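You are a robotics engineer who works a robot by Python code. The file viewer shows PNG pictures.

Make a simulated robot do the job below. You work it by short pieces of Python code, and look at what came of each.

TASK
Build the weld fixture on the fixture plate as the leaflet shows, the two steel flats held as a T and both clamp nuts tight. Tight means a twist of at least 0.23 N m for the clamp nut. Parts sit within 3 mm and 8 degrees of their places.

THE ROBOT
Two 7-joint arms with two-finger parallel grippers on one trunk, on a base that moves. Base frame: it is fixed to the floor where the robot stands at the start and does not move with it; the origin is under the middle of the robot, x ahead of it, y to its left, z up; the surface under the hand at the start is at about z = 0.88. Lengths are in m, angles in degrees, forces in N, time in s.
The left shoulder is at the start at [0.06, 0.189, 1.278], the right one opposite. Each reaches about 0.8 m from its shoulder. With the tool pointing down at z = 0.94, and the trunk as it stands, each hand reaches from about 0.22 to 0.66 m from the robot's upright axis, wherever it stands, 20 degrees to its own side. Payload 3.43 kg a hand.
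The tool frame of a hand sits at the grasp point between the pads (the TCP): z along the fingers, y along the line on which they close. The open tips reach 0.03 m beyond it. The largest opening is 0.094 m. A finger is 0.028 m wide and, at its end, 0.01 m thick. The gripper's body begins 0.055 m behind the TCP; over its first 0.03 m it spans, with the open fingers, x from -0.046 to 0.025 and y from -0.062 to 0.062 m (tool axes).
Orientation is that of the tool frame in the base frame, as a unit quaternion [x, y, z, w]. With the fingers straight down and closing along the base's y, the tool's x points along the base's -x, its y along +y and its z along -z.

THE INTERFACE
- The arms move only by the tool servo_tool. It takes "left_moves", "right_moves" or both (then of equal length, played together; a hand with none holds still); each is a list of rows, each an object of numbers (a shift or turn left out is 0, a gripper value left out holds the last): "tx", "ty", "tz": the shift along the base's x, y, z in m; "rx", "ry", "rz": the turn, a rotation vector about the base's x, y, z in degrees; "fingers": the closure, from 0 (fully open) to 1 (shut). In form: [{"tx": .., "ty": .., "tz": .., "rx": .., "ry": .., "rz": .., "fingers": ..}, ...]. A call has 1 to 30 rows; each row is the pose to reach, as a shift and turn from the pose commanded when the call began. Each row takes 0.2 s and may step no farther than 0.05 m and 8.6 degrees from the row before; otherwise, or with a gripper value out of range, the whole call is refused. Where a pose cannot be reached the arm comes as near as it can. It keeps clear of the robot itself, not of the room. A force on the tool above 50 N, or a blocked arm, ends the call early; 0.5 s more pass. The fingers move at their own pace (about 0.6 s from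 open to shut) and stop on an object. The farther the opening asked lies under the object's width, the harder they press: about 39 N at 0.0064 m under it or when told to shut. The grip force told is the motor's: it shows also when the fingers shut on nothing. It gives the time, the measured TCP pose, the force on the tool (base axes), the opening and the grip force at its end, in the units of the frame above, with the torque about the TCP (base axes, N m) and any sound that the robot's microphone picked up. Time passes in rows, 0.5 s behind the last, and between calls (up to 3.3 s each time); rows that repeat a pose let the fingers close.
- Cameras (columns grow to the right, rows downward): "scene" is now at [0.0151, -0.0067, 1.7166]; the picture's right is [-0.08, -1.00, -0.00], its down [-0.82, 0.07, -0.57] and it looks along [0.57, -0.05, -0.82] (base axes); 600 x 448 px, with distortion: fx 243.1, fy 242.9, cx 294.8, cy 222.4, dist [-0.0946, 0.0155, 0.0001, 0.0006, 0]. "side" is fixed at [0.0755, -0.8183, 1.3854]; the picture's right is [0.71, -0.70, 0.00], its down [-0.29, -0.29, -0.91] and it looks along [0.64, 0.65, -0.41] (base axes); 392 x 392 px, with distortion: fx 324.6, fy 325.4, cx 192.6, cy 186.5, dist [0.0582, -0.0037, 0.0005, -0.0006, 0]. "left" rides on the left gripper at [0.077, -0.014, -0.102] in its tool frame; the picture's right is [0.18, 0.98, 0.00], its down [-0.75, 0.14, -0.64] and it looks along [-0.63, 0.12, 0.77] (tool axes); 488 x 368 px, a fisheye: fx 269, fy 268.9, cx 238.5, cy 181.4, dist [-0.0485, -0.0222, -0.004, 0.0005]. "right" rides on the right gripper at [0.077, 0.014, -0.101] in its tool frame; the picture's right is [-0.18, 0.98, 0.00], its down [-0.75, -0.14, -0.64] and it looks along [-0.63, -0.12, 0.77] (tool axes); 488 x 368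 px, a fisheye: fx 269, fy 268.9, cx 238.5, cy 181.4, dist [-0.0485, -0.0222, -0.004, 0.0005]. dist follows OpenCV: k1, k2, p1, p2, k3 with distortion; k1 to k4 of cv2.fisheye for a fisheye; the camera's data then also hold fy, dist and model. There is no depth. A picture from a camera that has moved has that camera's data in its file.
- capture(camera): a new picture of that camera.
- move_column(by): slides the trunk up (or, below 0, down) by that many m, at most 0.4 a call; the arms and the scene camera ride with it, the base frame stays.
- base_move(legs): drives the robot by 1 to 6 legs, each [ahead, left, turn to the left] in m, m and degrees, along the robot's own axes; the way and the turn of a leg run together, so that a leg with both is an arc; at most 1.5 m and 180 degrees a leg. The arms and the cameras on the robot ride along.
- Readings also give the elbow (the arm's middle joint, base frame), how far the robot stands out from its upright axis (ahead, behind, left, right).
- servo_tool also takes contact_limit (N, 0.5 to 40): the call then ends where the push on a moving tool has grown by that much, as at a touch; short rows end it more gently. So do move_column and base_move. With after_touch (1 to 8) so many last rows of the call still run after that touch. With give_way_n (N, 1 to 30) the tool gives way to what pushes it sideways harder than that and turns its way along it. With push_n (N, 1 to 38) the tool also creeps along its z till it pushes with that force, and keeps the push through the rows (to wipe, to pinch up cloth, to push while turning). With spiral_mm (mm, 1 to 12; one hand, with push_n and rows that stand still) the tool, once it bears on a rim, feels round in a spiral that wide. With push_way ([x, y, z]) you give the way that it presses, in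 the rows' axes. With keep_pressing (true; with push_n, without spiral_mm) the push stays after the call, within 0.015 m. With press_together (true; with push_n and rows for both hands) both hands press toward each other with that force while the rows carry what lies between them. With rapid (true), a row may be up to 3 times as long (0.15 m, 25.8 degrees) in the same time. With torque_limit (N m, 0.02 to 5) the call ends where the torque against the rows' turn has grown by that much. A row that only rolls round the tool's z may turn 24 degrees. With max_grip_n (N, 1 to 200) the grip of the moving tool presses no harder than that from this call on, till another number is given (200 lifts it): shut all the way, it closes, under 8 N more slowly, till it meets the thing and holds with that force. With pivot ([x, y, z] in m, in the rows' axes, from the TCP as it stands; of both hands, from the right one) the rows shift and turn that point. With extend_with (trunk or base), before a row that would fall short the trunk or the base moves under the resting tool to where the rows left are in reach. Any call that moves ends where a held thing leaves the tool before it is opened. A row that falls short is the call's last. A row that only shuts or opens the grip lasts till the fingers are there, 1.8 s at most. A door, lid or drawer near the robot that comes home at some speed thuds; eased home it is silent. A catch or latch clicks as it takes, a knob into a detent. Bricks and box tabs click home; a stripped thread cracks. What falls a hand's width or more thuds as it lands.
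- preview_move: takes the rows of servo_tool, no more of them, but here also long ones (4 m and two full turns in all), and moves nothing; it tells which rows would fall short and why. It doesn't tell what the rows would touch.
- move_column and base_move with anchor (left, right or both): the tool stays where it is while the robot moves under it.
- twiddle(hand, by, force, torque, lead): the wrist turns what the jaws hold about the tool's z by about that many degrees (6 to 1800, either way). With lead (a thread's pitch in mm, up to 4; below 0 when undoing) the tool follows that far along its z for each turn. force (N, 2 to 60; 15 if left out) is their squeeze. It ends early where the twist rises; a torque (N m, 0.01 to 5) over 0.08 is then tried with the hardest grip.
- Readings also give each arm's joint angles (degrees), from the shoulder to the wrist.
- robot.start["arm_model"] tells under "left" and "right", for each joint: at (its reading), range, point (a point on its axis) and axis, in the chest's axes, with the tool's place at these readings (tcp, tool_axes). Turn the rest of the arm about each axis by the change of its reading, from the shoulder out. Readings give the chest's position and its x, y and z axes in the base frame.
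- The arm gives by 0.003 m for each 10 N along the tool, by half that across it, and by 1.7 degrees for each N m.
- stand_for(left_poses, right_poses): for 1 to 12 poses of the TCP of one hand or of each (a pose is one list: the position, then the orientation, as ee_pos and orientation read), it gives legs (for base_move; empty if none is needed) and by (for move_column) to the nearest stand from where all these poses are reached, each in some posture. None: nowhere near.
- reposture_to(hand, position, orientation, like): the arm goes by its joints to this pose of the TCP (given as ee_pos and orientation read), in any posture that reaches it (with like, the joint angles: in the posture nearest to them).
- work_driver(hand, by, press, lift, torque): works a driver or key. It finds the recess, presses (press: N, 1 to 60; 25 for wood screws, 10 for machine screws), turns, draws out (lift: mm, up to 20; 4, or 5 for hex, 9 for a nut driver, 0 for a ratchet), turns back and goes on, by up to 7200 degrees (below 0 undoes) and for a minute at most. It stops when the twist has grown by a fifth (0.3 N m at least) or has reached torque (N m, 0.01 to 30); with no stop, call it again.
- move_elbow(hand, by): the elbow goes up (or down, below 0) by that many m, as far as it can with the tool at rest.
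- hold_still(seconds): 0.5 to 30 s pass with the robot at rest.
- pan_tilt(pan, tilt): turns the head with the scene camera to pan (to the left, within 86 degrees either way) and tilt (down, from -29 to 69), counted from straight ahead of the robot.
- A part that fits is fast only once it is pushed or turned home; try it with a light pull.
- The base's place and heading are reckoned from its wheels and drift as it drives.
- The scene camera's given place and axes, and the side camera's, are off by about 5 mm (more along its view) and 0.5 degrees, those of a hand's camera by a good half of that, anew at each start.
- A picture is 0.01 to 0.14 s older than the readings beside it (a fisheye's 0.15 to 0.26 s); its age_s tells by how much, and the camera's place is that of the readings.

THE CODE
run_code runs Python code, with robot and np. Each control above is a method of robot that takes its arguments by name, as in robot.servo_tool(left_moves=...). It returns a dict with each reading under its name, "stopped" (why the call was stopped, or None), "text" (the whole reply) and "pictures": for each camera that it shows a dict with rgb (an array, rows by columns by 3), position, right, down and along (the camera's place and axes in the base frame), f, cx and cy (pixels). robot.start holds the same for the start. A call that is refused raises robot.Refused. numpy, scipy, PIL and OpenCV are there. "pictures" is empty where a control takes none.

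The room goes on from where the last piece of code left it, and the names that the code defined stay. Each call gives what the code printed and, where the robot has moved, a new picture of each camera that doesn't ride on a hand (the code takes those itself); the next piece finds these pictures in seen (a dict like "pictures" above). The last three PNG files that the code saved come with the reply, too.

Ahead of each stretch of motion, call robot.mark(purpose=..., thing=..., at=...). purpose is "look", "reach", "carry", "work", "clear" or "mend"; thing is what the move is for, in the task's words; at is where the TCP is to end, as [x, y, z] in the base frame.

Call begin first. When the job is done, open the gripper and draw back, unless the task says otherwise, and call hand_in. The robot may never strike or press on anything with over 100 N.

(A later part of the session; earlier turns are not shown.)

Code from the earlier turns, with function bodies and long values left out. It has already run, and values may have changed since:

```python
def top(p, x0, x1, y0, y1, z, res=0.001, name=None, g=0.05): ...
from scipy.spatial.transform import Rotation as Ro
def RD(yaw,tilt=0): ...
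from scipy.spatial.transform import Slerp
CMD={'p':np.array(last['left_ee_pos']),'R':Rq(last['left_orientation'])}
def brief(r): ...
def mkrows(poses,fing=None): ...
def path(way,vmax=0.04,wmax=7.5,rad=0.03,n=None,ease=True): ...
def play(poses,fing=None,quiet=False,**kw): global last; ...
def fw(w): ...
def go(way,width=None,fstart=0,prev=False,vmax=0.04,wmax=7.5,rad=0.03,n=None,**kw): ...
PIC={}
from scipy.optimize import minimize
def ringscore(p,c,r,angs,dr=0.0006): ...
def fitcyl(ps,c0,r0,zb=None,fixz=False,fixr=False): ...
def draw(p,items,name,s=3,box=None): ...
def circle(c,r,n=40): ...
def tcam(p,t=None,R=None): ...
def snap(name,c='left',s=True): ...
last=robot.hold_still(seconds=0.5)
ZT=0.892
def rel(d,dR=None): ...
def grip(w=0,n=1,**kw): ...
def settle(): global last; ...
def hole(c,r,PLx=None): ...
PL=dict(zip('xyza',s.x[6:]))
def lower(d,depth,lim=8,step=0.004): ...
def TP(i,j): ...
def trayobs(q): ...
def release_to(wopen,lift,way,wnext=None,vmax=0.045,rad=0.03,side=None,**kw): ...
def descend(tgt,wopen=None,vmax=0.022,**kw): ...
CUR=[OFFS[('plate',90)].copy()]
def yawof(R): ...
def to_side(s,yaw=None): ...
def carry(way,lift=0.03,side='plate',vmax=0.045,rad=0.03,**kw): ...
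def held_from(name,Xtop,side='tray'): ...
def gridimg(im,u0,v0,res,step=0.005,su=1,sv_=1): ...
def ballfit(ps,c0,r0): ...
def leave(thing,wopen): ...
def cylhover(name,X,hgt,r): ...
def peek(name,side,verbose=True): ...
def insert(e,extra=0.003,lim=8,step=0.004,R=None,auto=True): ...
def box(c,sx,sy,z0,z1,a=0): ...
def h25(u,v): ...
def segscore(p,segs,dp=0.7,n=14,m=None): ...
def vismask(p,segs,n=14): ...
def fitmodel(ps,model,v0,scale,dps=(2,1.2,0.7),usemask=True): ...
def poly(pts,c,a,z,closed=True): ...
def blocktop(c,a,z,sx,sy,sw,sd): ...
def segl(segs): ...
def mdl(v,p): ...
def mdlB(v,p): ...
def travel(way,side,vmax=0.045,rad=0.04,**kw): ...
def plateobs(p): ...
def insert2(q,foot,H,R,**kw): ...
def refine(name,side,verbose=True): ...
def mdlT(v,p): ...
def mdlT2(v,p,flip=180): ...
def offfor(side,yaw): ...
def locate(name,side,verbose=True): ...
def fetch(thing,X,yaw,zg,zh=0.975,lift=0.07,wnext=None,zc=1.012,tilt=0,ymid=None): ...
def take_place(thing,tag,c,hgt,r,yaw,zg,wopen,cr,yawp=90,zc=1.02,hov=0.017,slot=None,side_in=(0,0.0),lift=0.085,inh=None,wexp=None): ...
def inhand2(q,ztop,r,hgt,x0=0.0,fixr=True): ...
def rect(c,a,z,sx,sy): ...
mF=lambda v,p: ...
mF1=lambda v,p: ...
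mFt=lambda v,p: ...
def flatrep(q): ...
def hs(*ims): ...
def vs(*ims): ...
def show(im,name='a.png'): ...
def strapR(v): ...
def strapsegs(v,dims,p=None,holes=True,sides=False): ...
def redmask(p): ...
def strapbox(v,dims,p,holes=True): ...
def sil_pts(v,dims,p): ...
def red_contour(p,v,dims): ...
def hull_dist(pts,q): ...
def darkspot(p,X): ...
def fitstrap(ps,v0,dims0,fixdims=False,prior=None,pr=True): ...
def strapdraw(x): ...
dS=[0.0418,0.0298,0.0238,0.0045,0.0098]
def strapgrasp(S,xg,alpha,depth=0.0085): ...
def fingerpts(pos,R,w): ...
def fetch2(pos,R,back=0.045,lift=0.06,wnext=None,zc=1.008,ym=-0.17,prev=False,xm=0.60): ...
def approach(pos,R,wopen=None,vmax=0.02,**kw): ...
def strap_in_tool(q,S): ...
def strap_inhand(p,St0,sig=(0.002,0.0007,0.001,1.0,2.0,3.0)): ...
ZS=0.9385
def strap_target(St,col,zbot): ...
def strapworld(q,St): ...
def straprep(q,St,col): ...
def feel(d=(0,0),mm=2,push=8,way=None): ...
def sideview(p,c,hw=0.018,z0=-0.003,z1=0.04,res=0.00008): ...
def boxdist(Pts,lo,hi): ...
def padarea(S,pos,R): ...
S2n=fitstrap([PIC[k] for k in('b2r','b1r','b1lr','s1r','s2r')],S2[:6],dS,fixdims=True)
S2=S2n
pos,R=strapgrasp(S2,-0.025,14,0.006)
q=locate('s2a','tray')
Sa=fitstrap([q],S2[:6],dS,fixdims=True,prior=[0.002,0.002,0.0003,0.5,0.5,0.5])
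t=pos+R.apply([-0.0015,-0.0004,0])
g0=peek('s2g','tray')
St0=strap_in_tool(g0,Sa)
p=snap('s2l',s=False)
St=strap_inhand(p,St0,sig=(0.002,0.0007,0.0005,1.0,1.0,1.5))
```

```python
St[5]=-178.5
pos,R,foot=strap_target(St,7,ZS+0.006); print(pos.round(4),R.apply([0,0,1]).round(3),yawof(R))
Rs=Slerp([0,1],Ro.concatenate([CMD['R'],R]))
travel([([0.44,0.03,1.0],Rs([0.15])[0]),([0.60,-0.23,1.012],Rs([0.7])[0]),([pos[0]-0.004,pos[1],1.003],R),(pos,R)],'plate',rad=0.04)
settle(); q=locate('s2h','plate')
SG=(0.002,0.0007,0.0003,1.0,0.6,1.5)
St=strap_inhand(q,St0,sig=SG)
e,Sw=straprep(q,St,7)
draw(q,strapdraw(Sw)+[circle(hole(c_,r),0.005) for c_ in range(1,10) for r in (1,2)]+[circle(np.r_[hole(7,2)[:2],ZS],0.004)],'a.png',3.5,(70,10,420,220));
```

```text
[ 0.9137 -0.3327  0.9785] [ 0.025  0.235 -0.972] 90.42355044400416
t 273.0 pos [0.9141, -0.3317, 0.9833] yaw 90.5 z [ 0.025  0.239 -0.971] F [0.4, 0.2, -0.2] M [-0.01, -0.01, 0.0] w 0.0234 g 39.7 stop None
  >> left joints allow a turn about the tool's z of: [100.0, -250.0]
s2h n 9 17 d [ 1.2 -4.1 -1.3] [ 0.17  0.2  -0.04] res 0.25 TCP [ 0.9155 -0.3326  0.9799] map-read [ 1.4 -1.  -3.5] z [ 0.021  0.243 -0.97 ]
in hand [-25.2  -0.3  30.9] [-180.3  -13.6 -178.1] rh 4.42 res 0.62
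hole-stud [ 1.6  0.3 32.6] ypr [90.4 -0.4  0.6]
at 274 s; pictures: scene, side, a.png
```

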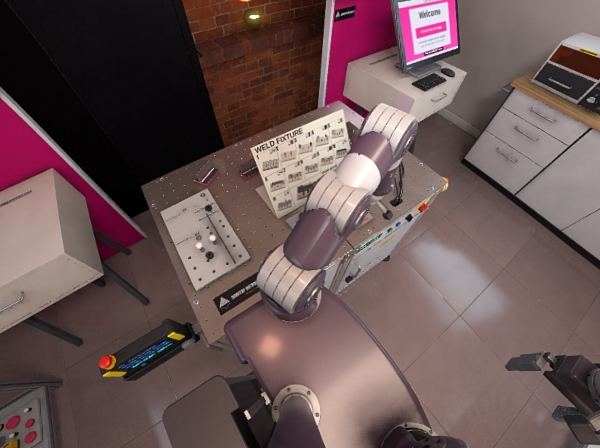

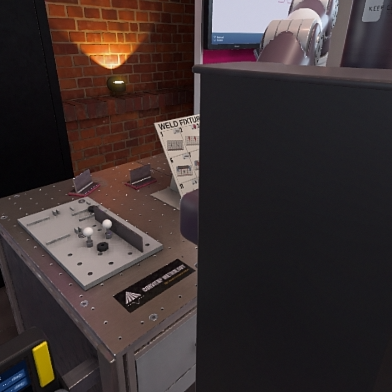

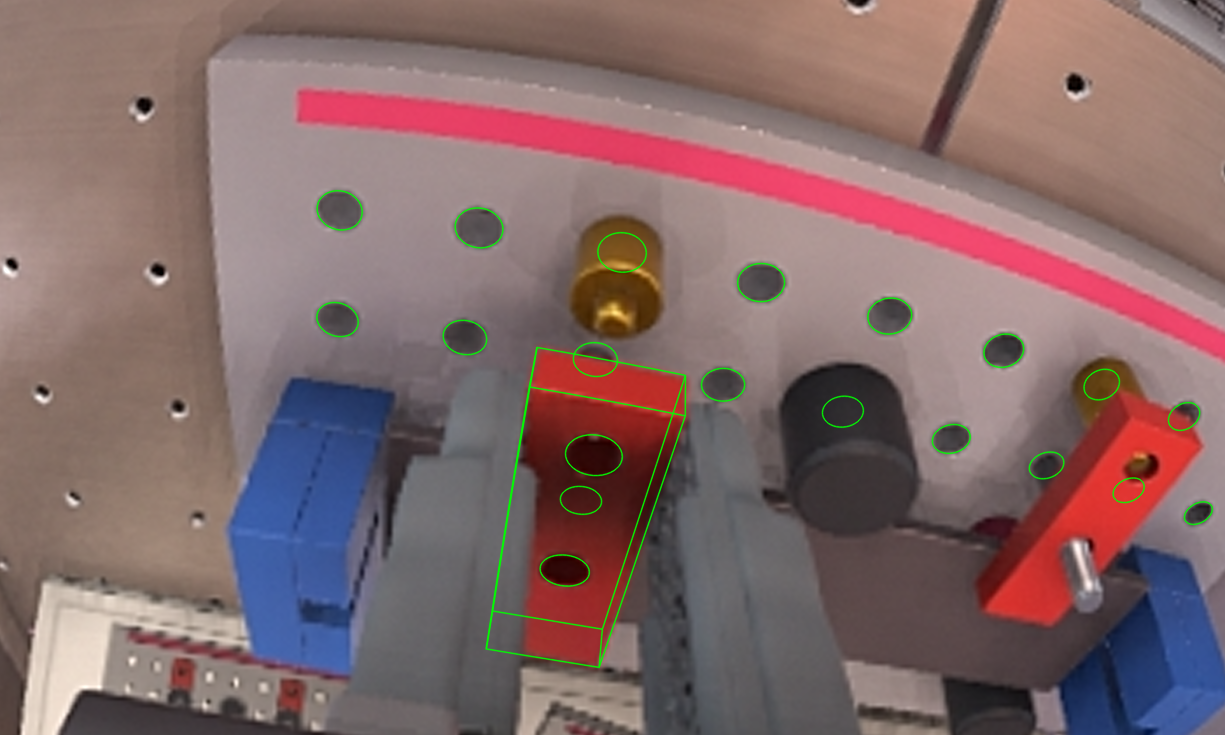

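```python
print(last['left_joint angles'])
pos,R,foot=strap_target(St,7,PL['z']+0.019)
d=insert(q['tc']-pos,R=q['Rc'],extra=0.002,lim=4,auto=False); brief(last)
q=peek('s2i','plate'); St=strap_inhand(q,St0,sig=SG); e,Sw=straprep(q,St,7)
draw(q,strapdraw(Sw)+[circle(np.r_[hole(7,2)[:2],ZS],0.004)],'a.png',4,(150,40,350,220));
```

```text
[16.6, 56.3, -0.3, 105.0, 135.6, -18.5, -64.4]
insert: sank 21.8 of 32.4 F [0.9, 0.6, 0.5] M [0.0, -0.05, 0.03] stopped True []
t 275.8 pos [0.912, -0.3327, 0.9616] yaw 90.6 z [ 0.024  0.242 -0.97 ] F [0.9, 0.6, 0.5] M [0.0, -0.05, 0.03] w 0.0234 g 38.4 stop stopped in row 9 (left hand): the force on the tool changed by as much as was asked; the commanded pose now lies on the row's line, as far along as the tool got
  >> left joints allow a turn about the tool's z of: [110.0, -250.0]
  >> stopped in row 9 (left hand): the force on the tool changed by as much as was asked; the commanded pose now lies on the row's line, as far along as the tool got
s2i n 9 13 d [ 1.4 -4.1 -1.8] [ 0.32  0.01 -0.07] res 0.19 TCP [ 0.9133 -0.3332  0.9572] map-read [ 1.3 -0.5 -4.4] z [ 0.022  0.245 -0.969]
in hand [-25.1   0.   30.8] [-180.6  -13.5 -172.4] rh 4.49 res 1.08
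hole-stud [-1.8 -0.2 10. ] ypr [90.6 -0.7  6.1]
at 276 s; pictures: scene, side, a.png
```

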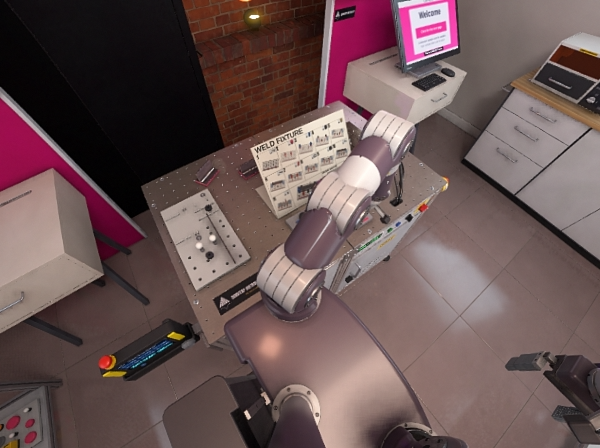

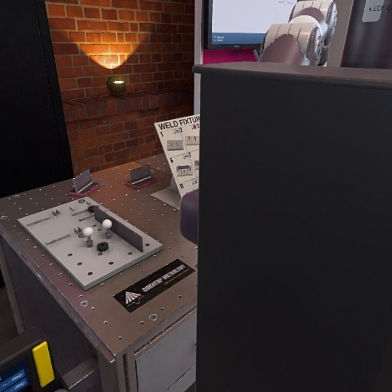

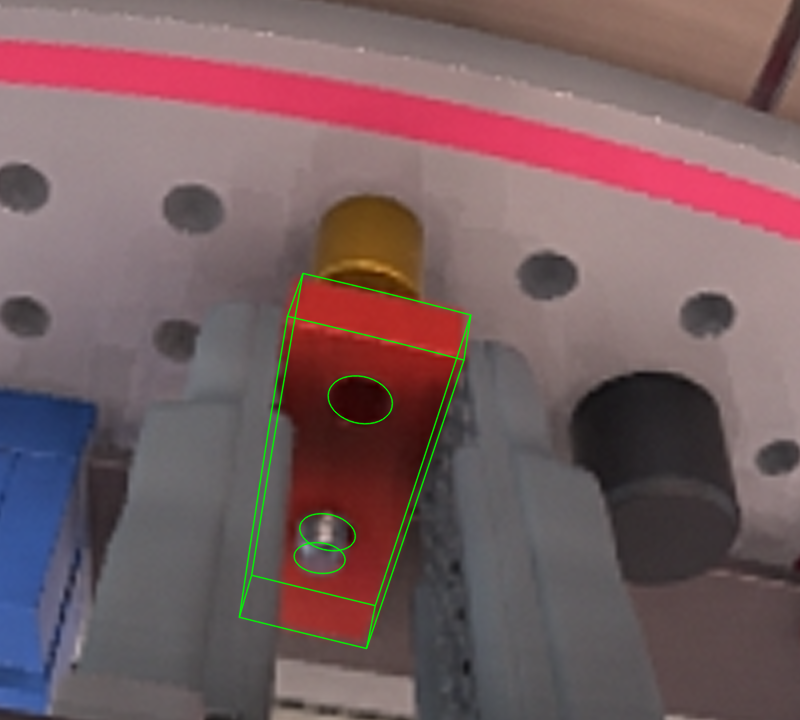

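```python
St=strap_inhand(PIC['s2hr'],St0,sig=SG); e,Sw=straprep(q,St,7)
t=rel([-e[0]*1.2,-e[1]*1.2,0.0003])
poses=[t]+[(t[0]-[0,0,z],t[1]) for z in(0.003,0.006,0.009,0.0125)]
z0=last['left_ee_pos'][2]; r=play(poses,contact_limit=5); print('sank',z0-r['left_ee_pos'][2])
if r['stopped']: CMD['p']=CMD['p']+CUR[0]
q=peek('s2j','plate'); e,Sw=straprep(q,St,7)
draw(q,strapdraw(Sw)+[circle(np.r_[hole(7,2)[:2],ZS],0.004)],'a.png',4,(150,40,350,220));
```

```text
in hand [-25.2  -0.3  30.9] [-180.3  -13.6 -178.1] rh 4.42 res 0.62
hole-stud [-0.5 -0.2 10. ] ypr [90.4 -0.6  0.5]
t 277.0 pos [0.9118, -0.3327, 0.9615] yaw 90.5 z [ 0.023  0.243 -0.97 ] F [0.7, -1.7, -0.8] M [-0.01, -0.05, -0.07] w 0.0234 g 38.5 stop stopped in row 3 (left hand): the force on the tool changed by as much as was asked; the commanded pose now lies on the row's line, as far along as the tool got
  >> left joints allow a turn about the tool's z of: [110.0, -250.0]
  >> stopped in row 3 (left hand): the force on the tool changed by as much as was asked; the commanded pose now lies on the row's line, as far along as the tool got
sank 9.999999999998899e-05
s2j n 9 13 d [ 1.6 -3.9 -1.8] [ 0.28  0.1  -0.06] res 0.32 TCP [ 0.9133 -0.3331  0.9571] map-read [ 1.5 -0.4 -4.4] z [ 0.021  0.246 -0.969]
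hole-stud [-0.6 -0.1  9.9] ypr [90.4 -0.6  0.6]
at 277 s; pictures: scene, side, a.png
```

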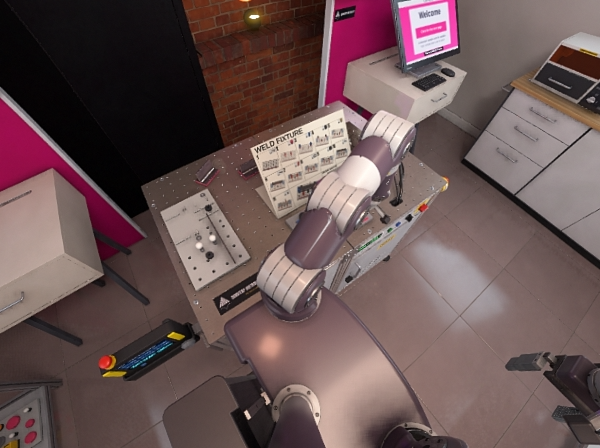

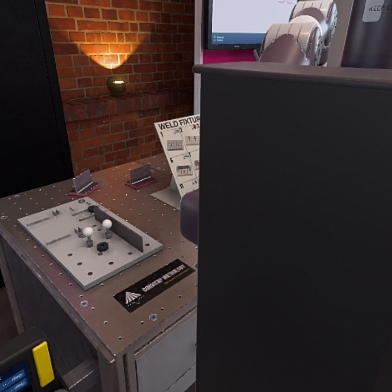

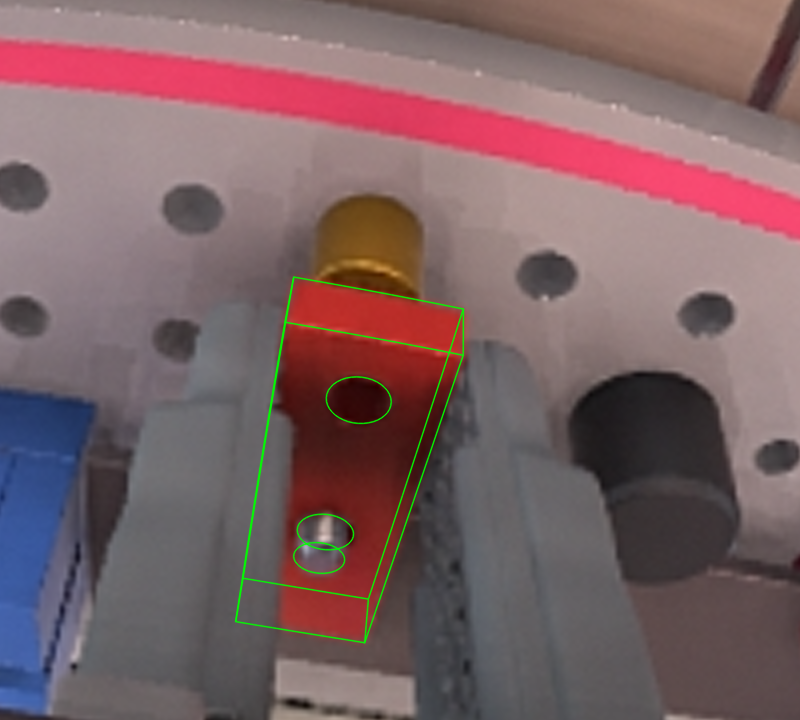

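```python
t=rel([0.0011,-0.0004,0.0006])
poses=[t]+[(t[0]-[0,0,z],t[1]) for z in(0.001,0.004,0.007,0.010,0.013)]
z0=last['left_ee_pos'][2]; r=play(poses,contact_limit=5); print('sank',z0-r['left_ee_pos'][2])
if r['stopped']: CMD['p']=CMD['p']+CUR[0]
q=peek('s2k','plate'); e,Sw=straprep(q,St,7)
draw(q,strapdraw(Sw)+[circle(np.r_[hole(7,2)[:2],ZS],0.004)],'a.png',4,(150,40,350,220));
```

```text
t 278.3 pos [0.9146, -0.3322, 0.9605] yaw 90.6 z [ 0.019  0.244 -0.97 ] F [-0.5, 0.1, -1.9] M [-0.01, 0.05, 0.04] w 0.0234 g 39.0 stop stopped in row 4 (left hand): the force on the tool changed by as much as was asked; the commanded pose now lies on the row's line, as far along as the tool got
  >> left joints allow a turn about the tool's z of: [110.0, -250.0]
  >> stopped in row 4 (left hand): the force on the tool changed by as much as was asked; the commanded pose now lies on the row's line, as far along as the tool got
sank 0.0010000000000000009
s2k n 9 13 d [ 1.8 -4.9 -2.2] [ 0.22  0.21 -0.07] res 0.31 TCP [ 0.9149 -0.3325  0.9555] map-read [ 0.3 -0.3 -5. ] z [ 0.015  0.249 -0.968]
hole-stud [0.6 0.7 8.4] ypr [90.6 -0.8  0.8]
at 278 s; pictures: scene, side, a.png
```

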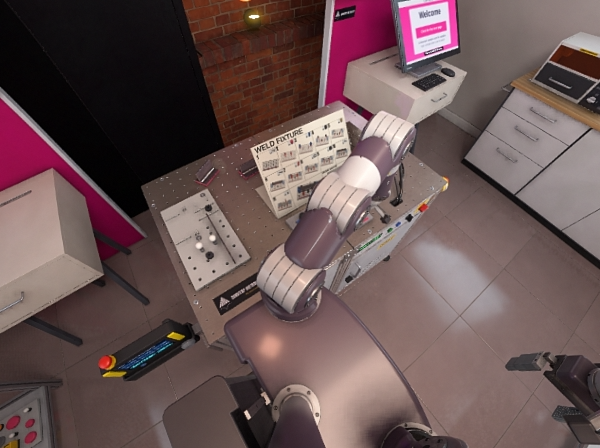

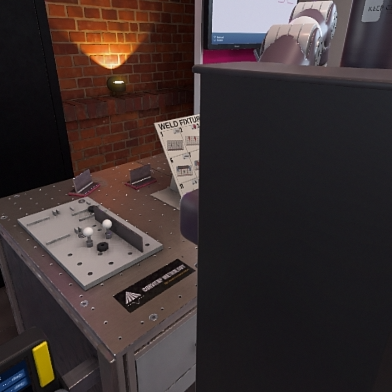

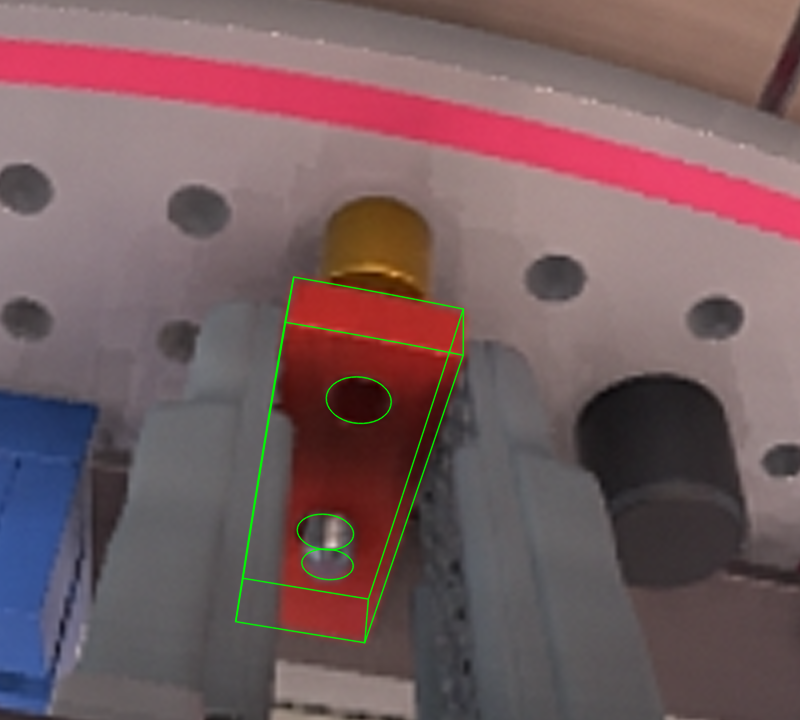

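```python
t=rel([-0.0009,-0.0009,0.0004])
poses=[t]+[(t[0]-[0,0,z],t[1]) for z in(0.001,0.004,0.007,0.009,0.011)]
z0=last['left_ee_pos'][2]; r=play(poses,contact_limit=5); print('sank',z0-r['left_ee_pos'][2])
if r['stopped']: CMD['p']=CMD['p']+CUR[0]
q=peek('s2m','plate'); e,Sw=straprep(q,St,7)
draw(q,strapdraw(Sw)+[circle(np.r_[hole(7,2)[:2],ZS],0.004)],'a.png',4,(150,40,350,220));
```

```text
t 279.6 pos [0.9134, -0.3319, 0.9606] yaw 90.4 z [ 0.028  0.239 -0.971] F [-0.5, 0.6, -1.1] M [-0.01, 0.01, 0.03] w 0.0234 g 39.4 stop stopped in row 4 (left hand): the force on the tool changed by as much as was asked; the commanded pose now lies on the row's line, as far along as the tool got
  >> left joints allow a turn about the tool's z of: [110.0, -250.0]
  >> stopped in row 4 (left hand): the force on the tool changed by as much as was asked; the commanded pose now lies on the row's line, as far along as the tool got
sank -9.999999999998899e-05
s2m n 9 13 d [ 1.4 -4.7 -2.6] [0.26 0.09 0.01] res 0.20 TCP [ 0.9142 -0.3329  0.9555] map-read [ 0.8 -1.  -5.1] z [ 0.024  0.242 -0.97 ]
hole-stud [0.5 0.1 8.2] ypr [90.1 -0.4  0.4]
at 280 s; pictures: scene, side, a.png
```

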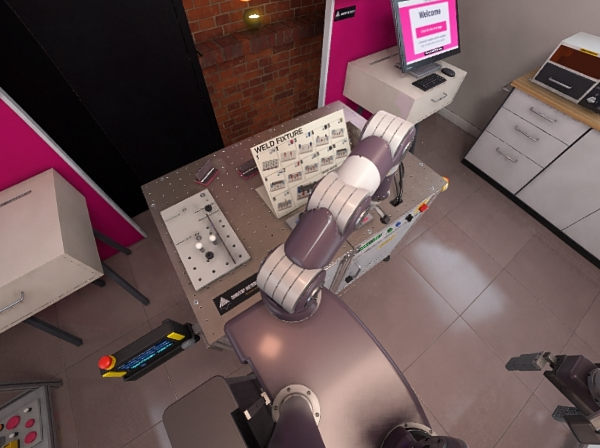

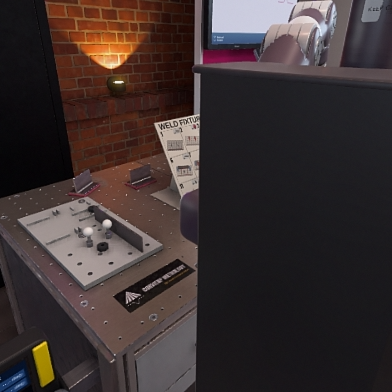

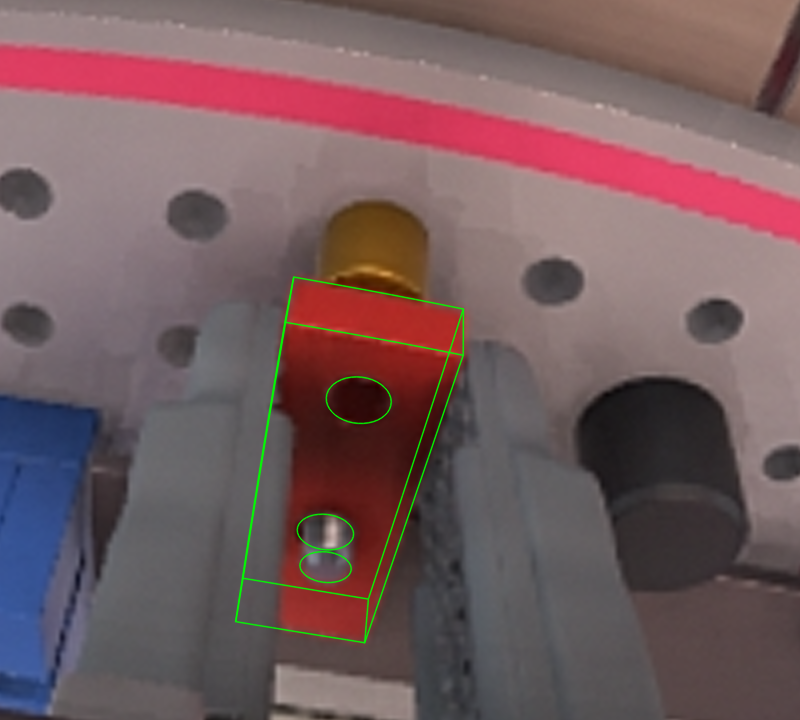

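```python
c,r_,s_=fitcyl([PIC['s2hr']],hole(7,1)+[0,0,0.0196],0.0088,PL['z'],fixz=True); print('pin',c.round(4),r_,'hole',hole(7,1).round(4))
hb=Sw[:3]+strapR(Sw).apply([-0.03,0,-dS[4]]); print('heel hole',hb.round(4),'mid',(Sw[:3]+strapR(Sw).apply([0,0,-dS[4]])).round(4),hole(7,2).round(4))
show(hs(top(PIC['s2hr'],0.90,0.93,-0.35,-0.315,0.9217,0.00006,None,0.005),top(q,0.895,0.935,-0.355,-0.285,Sw[2],0.0001,None,0.005)))
```

```text
pin [ 0.915  -0.3311  0.9143] 0.008587609682513837 hole [ 0.9146 -0.331   0.8947]
heel hole [ 0.9152 -0.3309  0.9217] mid [ 0.9151 -0.3009  0.9219] [ 0.9146 -0.301   0.8947]
at 280 s; pictures: a.png
```

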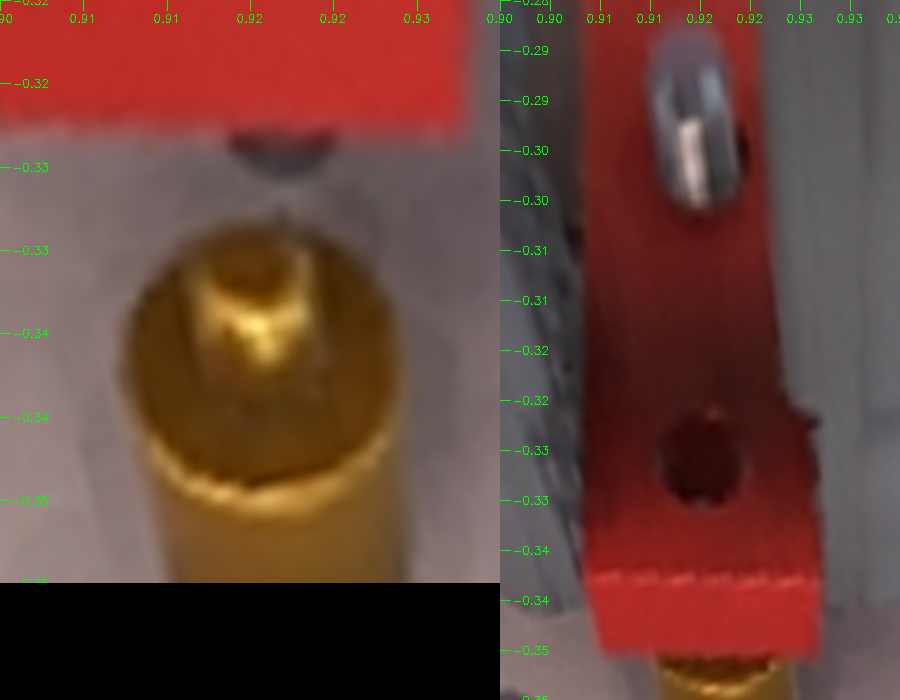

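```python
feel(mm=1.5,push=5,way=[0,0,-1])
q=peek('s2n','plate'); e,Sw=straprep(q,St,7)
draw(q,strapdraw(Sw)+[circle(np.r_[hole(7,2)[:2],ZS],0.004)],'a.png',4,(150,40,350,220));
```

```text
t 298.8 pos [0.9129, -0.332, 0.9511] yaw 91.2 z [ 0.026  0.244 -0.969] F [1.7, 0.4, 4.2] M [-0.01, -0.05, -0.07] w 0.0234 g 38.8 stop None
  >> left joints allow a turn about the tool's z of: [110.0, -250.0]
  >> the left tool went since the first touch: [0.0003, 0.0005, -0.0001]
sank 9.5
s2n n 9 12 d [ 1.6 -4.1 -1.5] [ 0.21  0.56 -0.28] res 0.24 TCP [ 0.9136 -0.3327  0.9472] map-read [ 0.7 -0.7 -3.9] z [ 0.019  0.248 -0.969]
hole-stud [-0.5  0.4  0.1] ypr [90.7 -0.7  0.6]
at 299 s; pictures: scene, side, a.png
```

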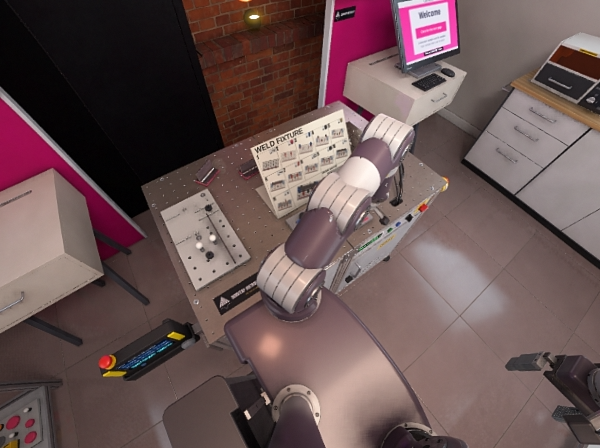

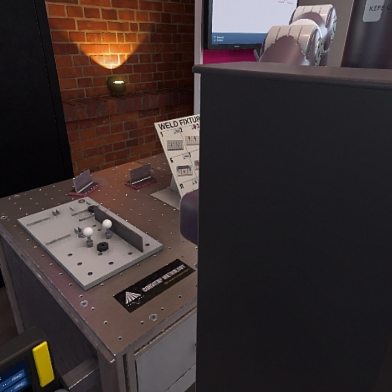

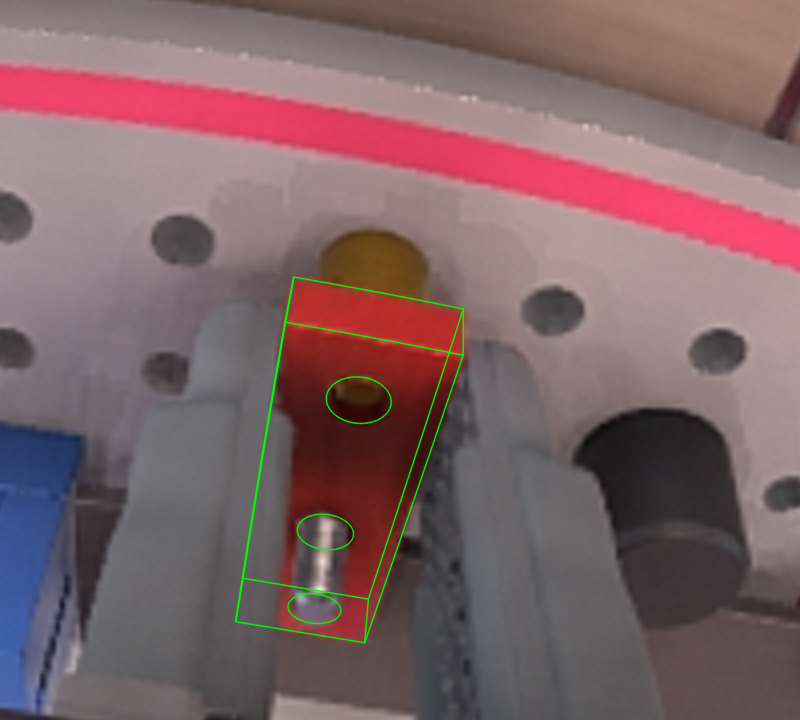

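```python
def fitring(ps,c0,rs,fixz=False,fixr=False,dps=(0.0012,0.0007,0.0004)):
    c0=np.array(c0,float); rs=np.array(rs,float); an=np.linspace(0,2*np.pi,60,endpoint=False); v=np.zeros(3+len(rs))
    un=lambda v:(c0+v[:3]*[1e-3,1e-3,0 if fixz else 1e-3],rs+(0 if fixr else v[3:]*1e-3))
    for dr in dps:
        def f(v):
            c,r=un(v); return -sum(ringscore(p,c,rr,an,dr)*w for p in ps for rr,w in zip(r,(1,0.6)))
        v=minimize(f,v,method='Nelder-Mead',options=dict(initial_simplex=v+np.vstack([np.zeros(len(v)),np.eye(len(v))*0.5]),xatol=0.01,fatol=1e-4)).x
    return un(v)
print(fitring([PIC[k] for k in('f1r','b2r','t4r','s1r')],[0.3826,-0.0538,0.894],[0.01,0.0044]))
print(fitring([PIC[k] for k in('s1r','s2r','s2ar','b1r')],[0.4787,0.1373,0.894],[0.01,0.0044]))
show(hs(sideview(PIC['s2ar'],np.array([0.4787,0.1373,ZT]),0.016,-0.012,0.016,0.00006),sideview(PIC['t4r'],np.array([0.3826,-0.0538,ZT]),0.016,-0.014,0.016,0.00006),top(PIC['f1gr'],0.365,0.40,-0.07,-0.035,0.894,0.00007,None,0.005)))
show(hs(top(PIC['s2r'],0.445,0.50,0.025,0.08,0.906,0.0001,None,0.01),top(PIC['b1r'],0.445,0.50,0.025,0.08,0.906,0.0001,None,0.01),top(PIC['h1r'],0.36,0.415,-0.178,-0.123,0.906,0.0001,None,0.01)),'b.png')
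```

```text
(array([ 0.38303362, -0.05379493,  0.89476658]), array([0.01064698, 0.00444995]))
(array([0.47877173, 0.13719901, 0.89497533]), array([0.01102287, 0.00395079]))
at 299 s; pictures: a.png, b.png
```

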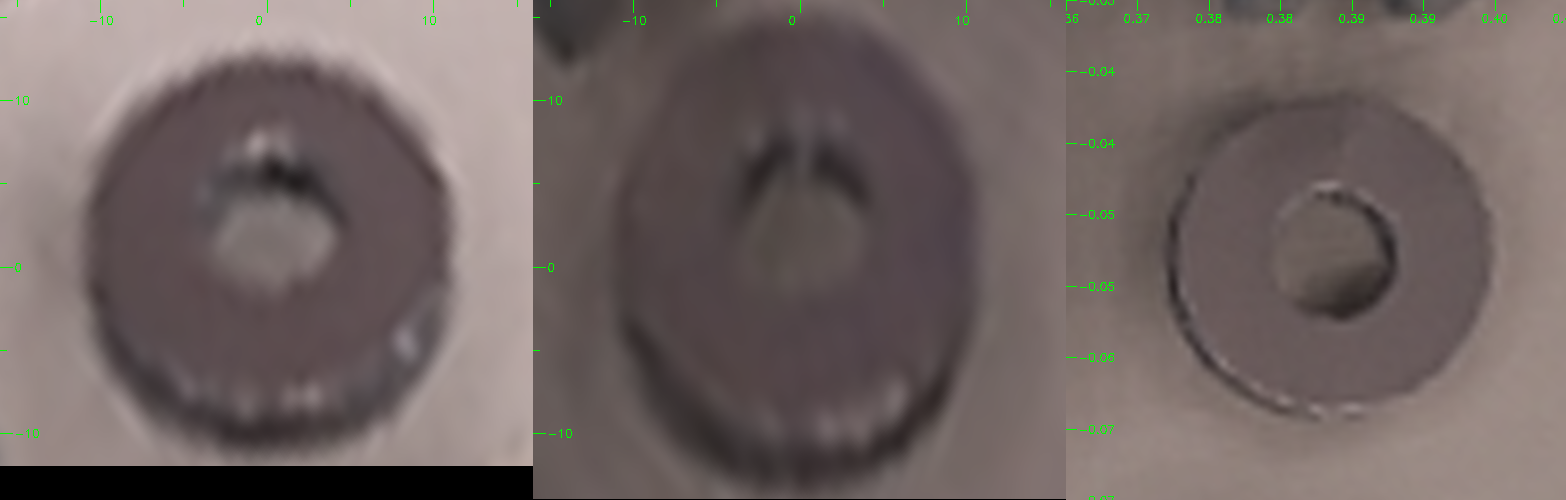

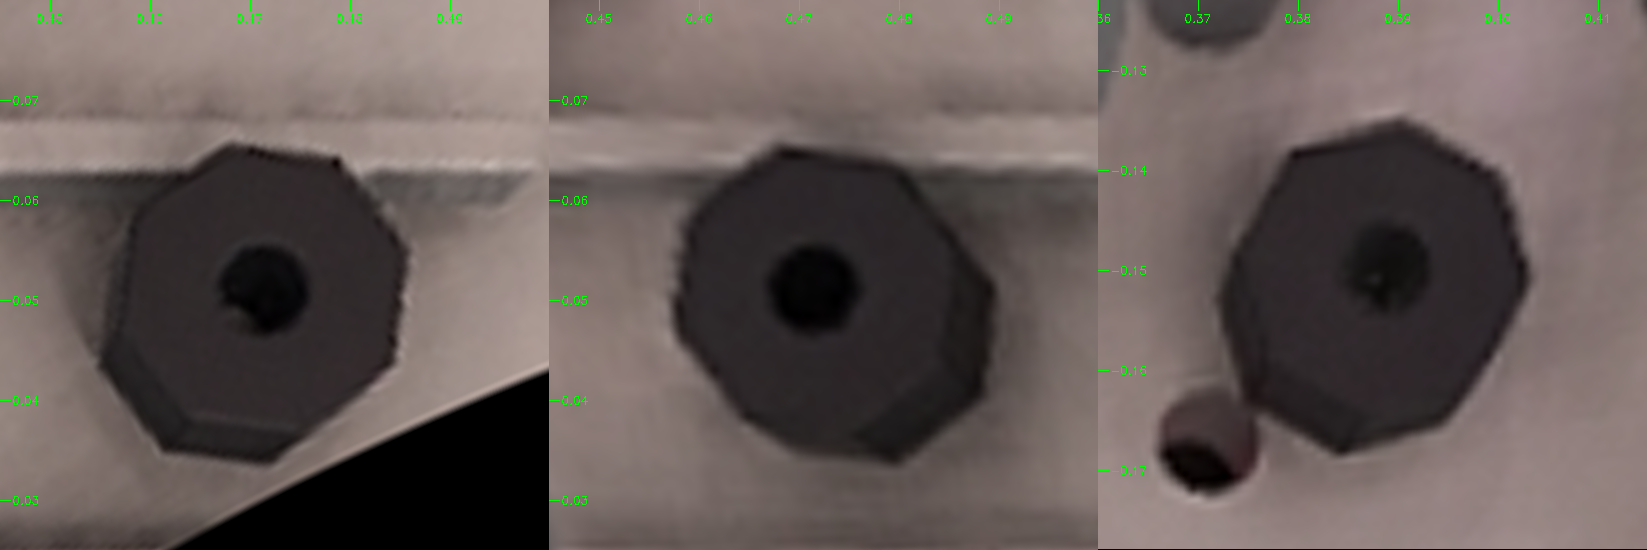

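```python
leave("second red strap clamp",0.034)
W1=np.array([0.3830,-0.0538,ZT]); pos=np.array([0.383,-0.056,ZT+0.030]); R=RD(90)
print(last['left_joint angles'])
fetch2(pos,R,back=0.05,lift=0.05,zc=1.008,prev=True)
```

```text
[16.5, 60.0, 2.6, 101.4, 128.5, -16.6, -56.1]
17 left hand would fall short: row 11, 12, 13, 14, 15, 16, 17 (row 11: joint 5 at its end (1 is at the shoulder); short by 0.012 m and 1.0 degrees; another posture of the arm reaches the last pose; with extend_with the robot looks for a place from which the rows are in reach)
at 301 s; pictures: scene, side
```

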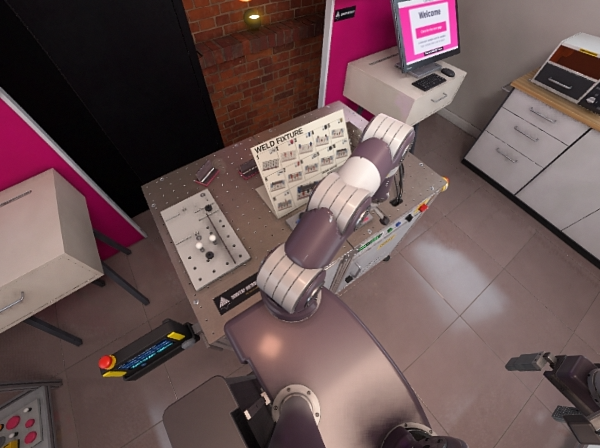

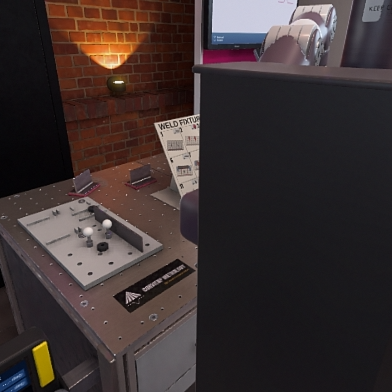

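```python
R0=CMD['R']; hv=pos+[0,0,0.05]
for nm,way in [('a',[rel([0,0,0.052]),([0.60,-0.23,1.01],R0),([0.45,-0.12,1.0],RD(95,10)),(hv+[0,0,0.02],R),(hv,R)]),
               ('b',[rel([0,0,0.052]),([0.62,-0.2,1.01],RD(80,16)),([0.46,-0.10,1.0],RD(92,12)),(hv+[0,0,0.02],R),(hv,R)]),
               ('c',[rel([0,0,0.052]),([0.75,-0.26,1.01],RD(60,14)),([0.58,-0.17,1.01],RD(75,10)),(hv+[0,0,0.02],R),(hv,R)])]:
    poses=path(way,0.045,7.5,0.04); print(nm,len(poses),robot.preview_move(left_moves=mkrows(poses))['text'])
```

```text
a 17 every row is in reach
b 17 every row is in reach
c 17 every row is in reach
at 301 s; pictures: scene, side
```

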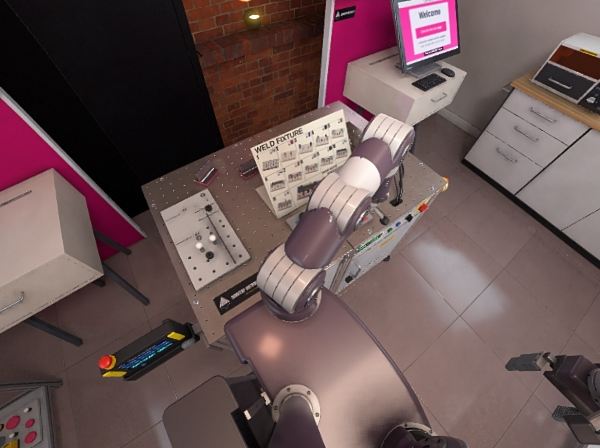

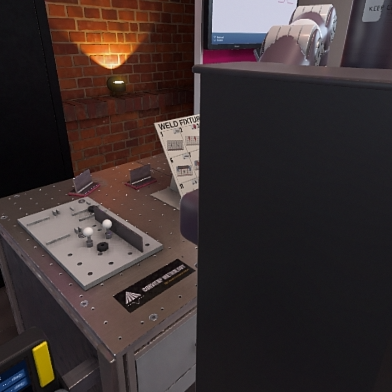

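```python
robot.mark(purpose="reach",thing="washer",at=[float(x) for x in pos])
hv=pos+[0,0,0.035]
travel([rel([0,0,0.052]),([0.60,-0.23,1.012],R0),([0.45,-0.12,1.005],RD(95,10)),(hv+[0,0,0.04],R),(hv,R)],'tray',rad=0.035); settle()
q=locate('w1','tray'); print(last['left_joint angles'])
c,rs=fitring([q],[0.383,-0.0538,0.895],[0.0108,0.0045],fixz=True); print(c.round(4),rs.round(4),'hand-part',((q['tc']-c)*1000).round(1))
draw(q,[circle(c,rs[0]),circle(c,rs[1])],'a.png',2.5,(0,0,488,260));
```

```text
t 304.5 pos [0.3768, -0.0577, 0.9582] yaw 89.0 z [-0.001 -0.007 -1.   ] F [-0.2, -0.3, 1.2] M [0.02, -0.02, 0.02] w 0.0342 g 0.1 stop None
  >> left joints allow a turn about the tool's z of: [150.0, -190.0]
w1 n 0 11 d [ 3.8 -1.7 -0.5] [ 0.16  0.05 -0.03] res 0.12 TCP [ 0.3789 -0.0555  0.955 ] map-read [ 1.8  2.6 -3.2] z [-0.003 -0.005 -1.   ]
[107.7, 63.3, 3.5, 83.6, -0.5, 29.9, -18.6]
[ 0.3829 -0.0543  0.895 ] [0.0114 0.0047] hand-part [-4.  -1.2 60. ]
at 305 s; pictures: scene, side, a.png
```

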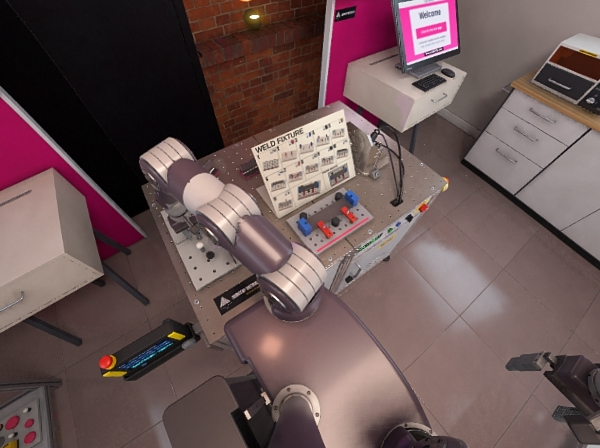

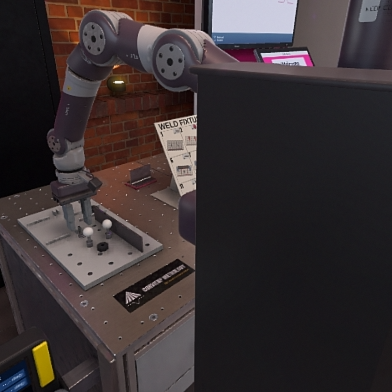

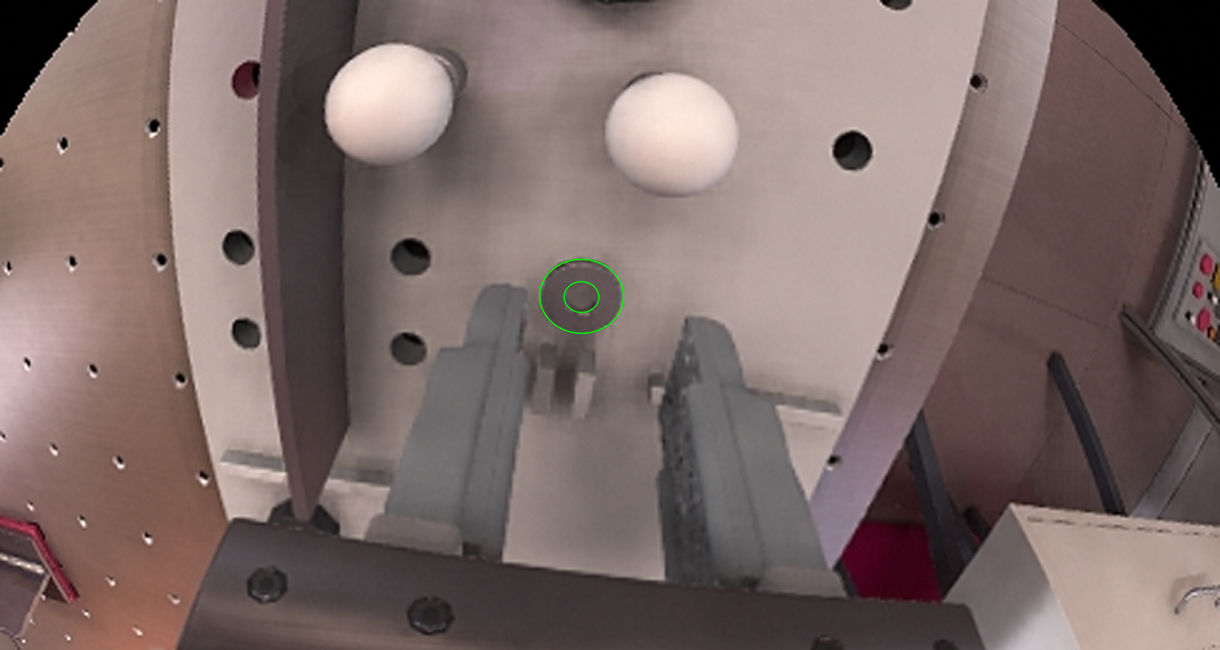

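```python
t=np.array([0.3826,-0.0555,ZT+0.030]); p0=CMD['p'].copy()
poses=[(np.r_[(p0[:2]+t[:2])/2,t[2]+0.026],R)]+[(t+[0,0,z],R) for z in(0.016,0.008,0.004,0.002,0.0,-0.002,-0.004)]
r=play(poses,contact_limit=3)
if r['stopped']: CMD['p']=CMD['p']+CUR[0]
g=peek('w1a','tray'); print('tips above tray',(g['tc'][2]-0.03-ZT)*1000)
if g['tc'][2]<ZT+0.0325:
    grip(0)
    robot.mark(purpose="carry",thing="washer",at=[0.795,-0.302,0.955])
    play([rel([0,0,z]) for z in (0.004,0.014,0.028,0.036)])
p=snap('w1l',s=False)
show(hs(draw(g,[],None,5,(170,60,320,220)),draw(p,[],None,5,(170,60,320,220))))
```

```text
t 307.6 pos [0.3812, -0.0579, 0.9258] yaw 90.0 z [ 0.004 -0.001 -1.   ] F [-0.2, 0.3, 0.8] M [0.05, 0.0, -0.01] w 0.0342 g 0.1 stop stopped in row 8 (left hand): the force on the tool changed by as much as was asked; the commanded pose now lies on the row's line, as far along as the tool got
  >> left joints allow a turn about the tool's z of: [150.0, -190.0]
  >> stopped in row 8 (left hand): the force on the tool changed by as much as was asked; the commanded pose now lies on the row's line, as far along as the tool got
w1a n 0 4 d [ 2.  -0.9  0.1] [-0.01  0.05 -0.  ] res 0.12 TCP [ 0.3839 -0.056   0.9221] map-read [ 2.7  1.9 -3.7] z [ 0.001 -0.    -1.   ]
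tips above tray 0.12445266307048453
t 308.7 pos [0.3826, -0.0575, 0.9253] yaw 90.0 z [ 0.004 -0.001 -1.   ] F [0.0, 0.4, 0.4] M [-0.03, 0.01, 0.01] w 0.0196 g 39.0 stop None
  >> left joints allow a turn about the tool's z of: [150.0, -190.0]
t 310.0 pos [0.3825, -0.0585, 0.9621] yaw 90.0 z [ 0.004 -0.001 -1.   ] F [-0.8, 0.0, 0.2] M [0.0, 0.01, -0.04] w 0.0194 g 38.8 stop None
  >> left joints allow a turn about the tool's z of: [150.0, -190.0]
at 310 s; pictures: scene, side, a.png
```

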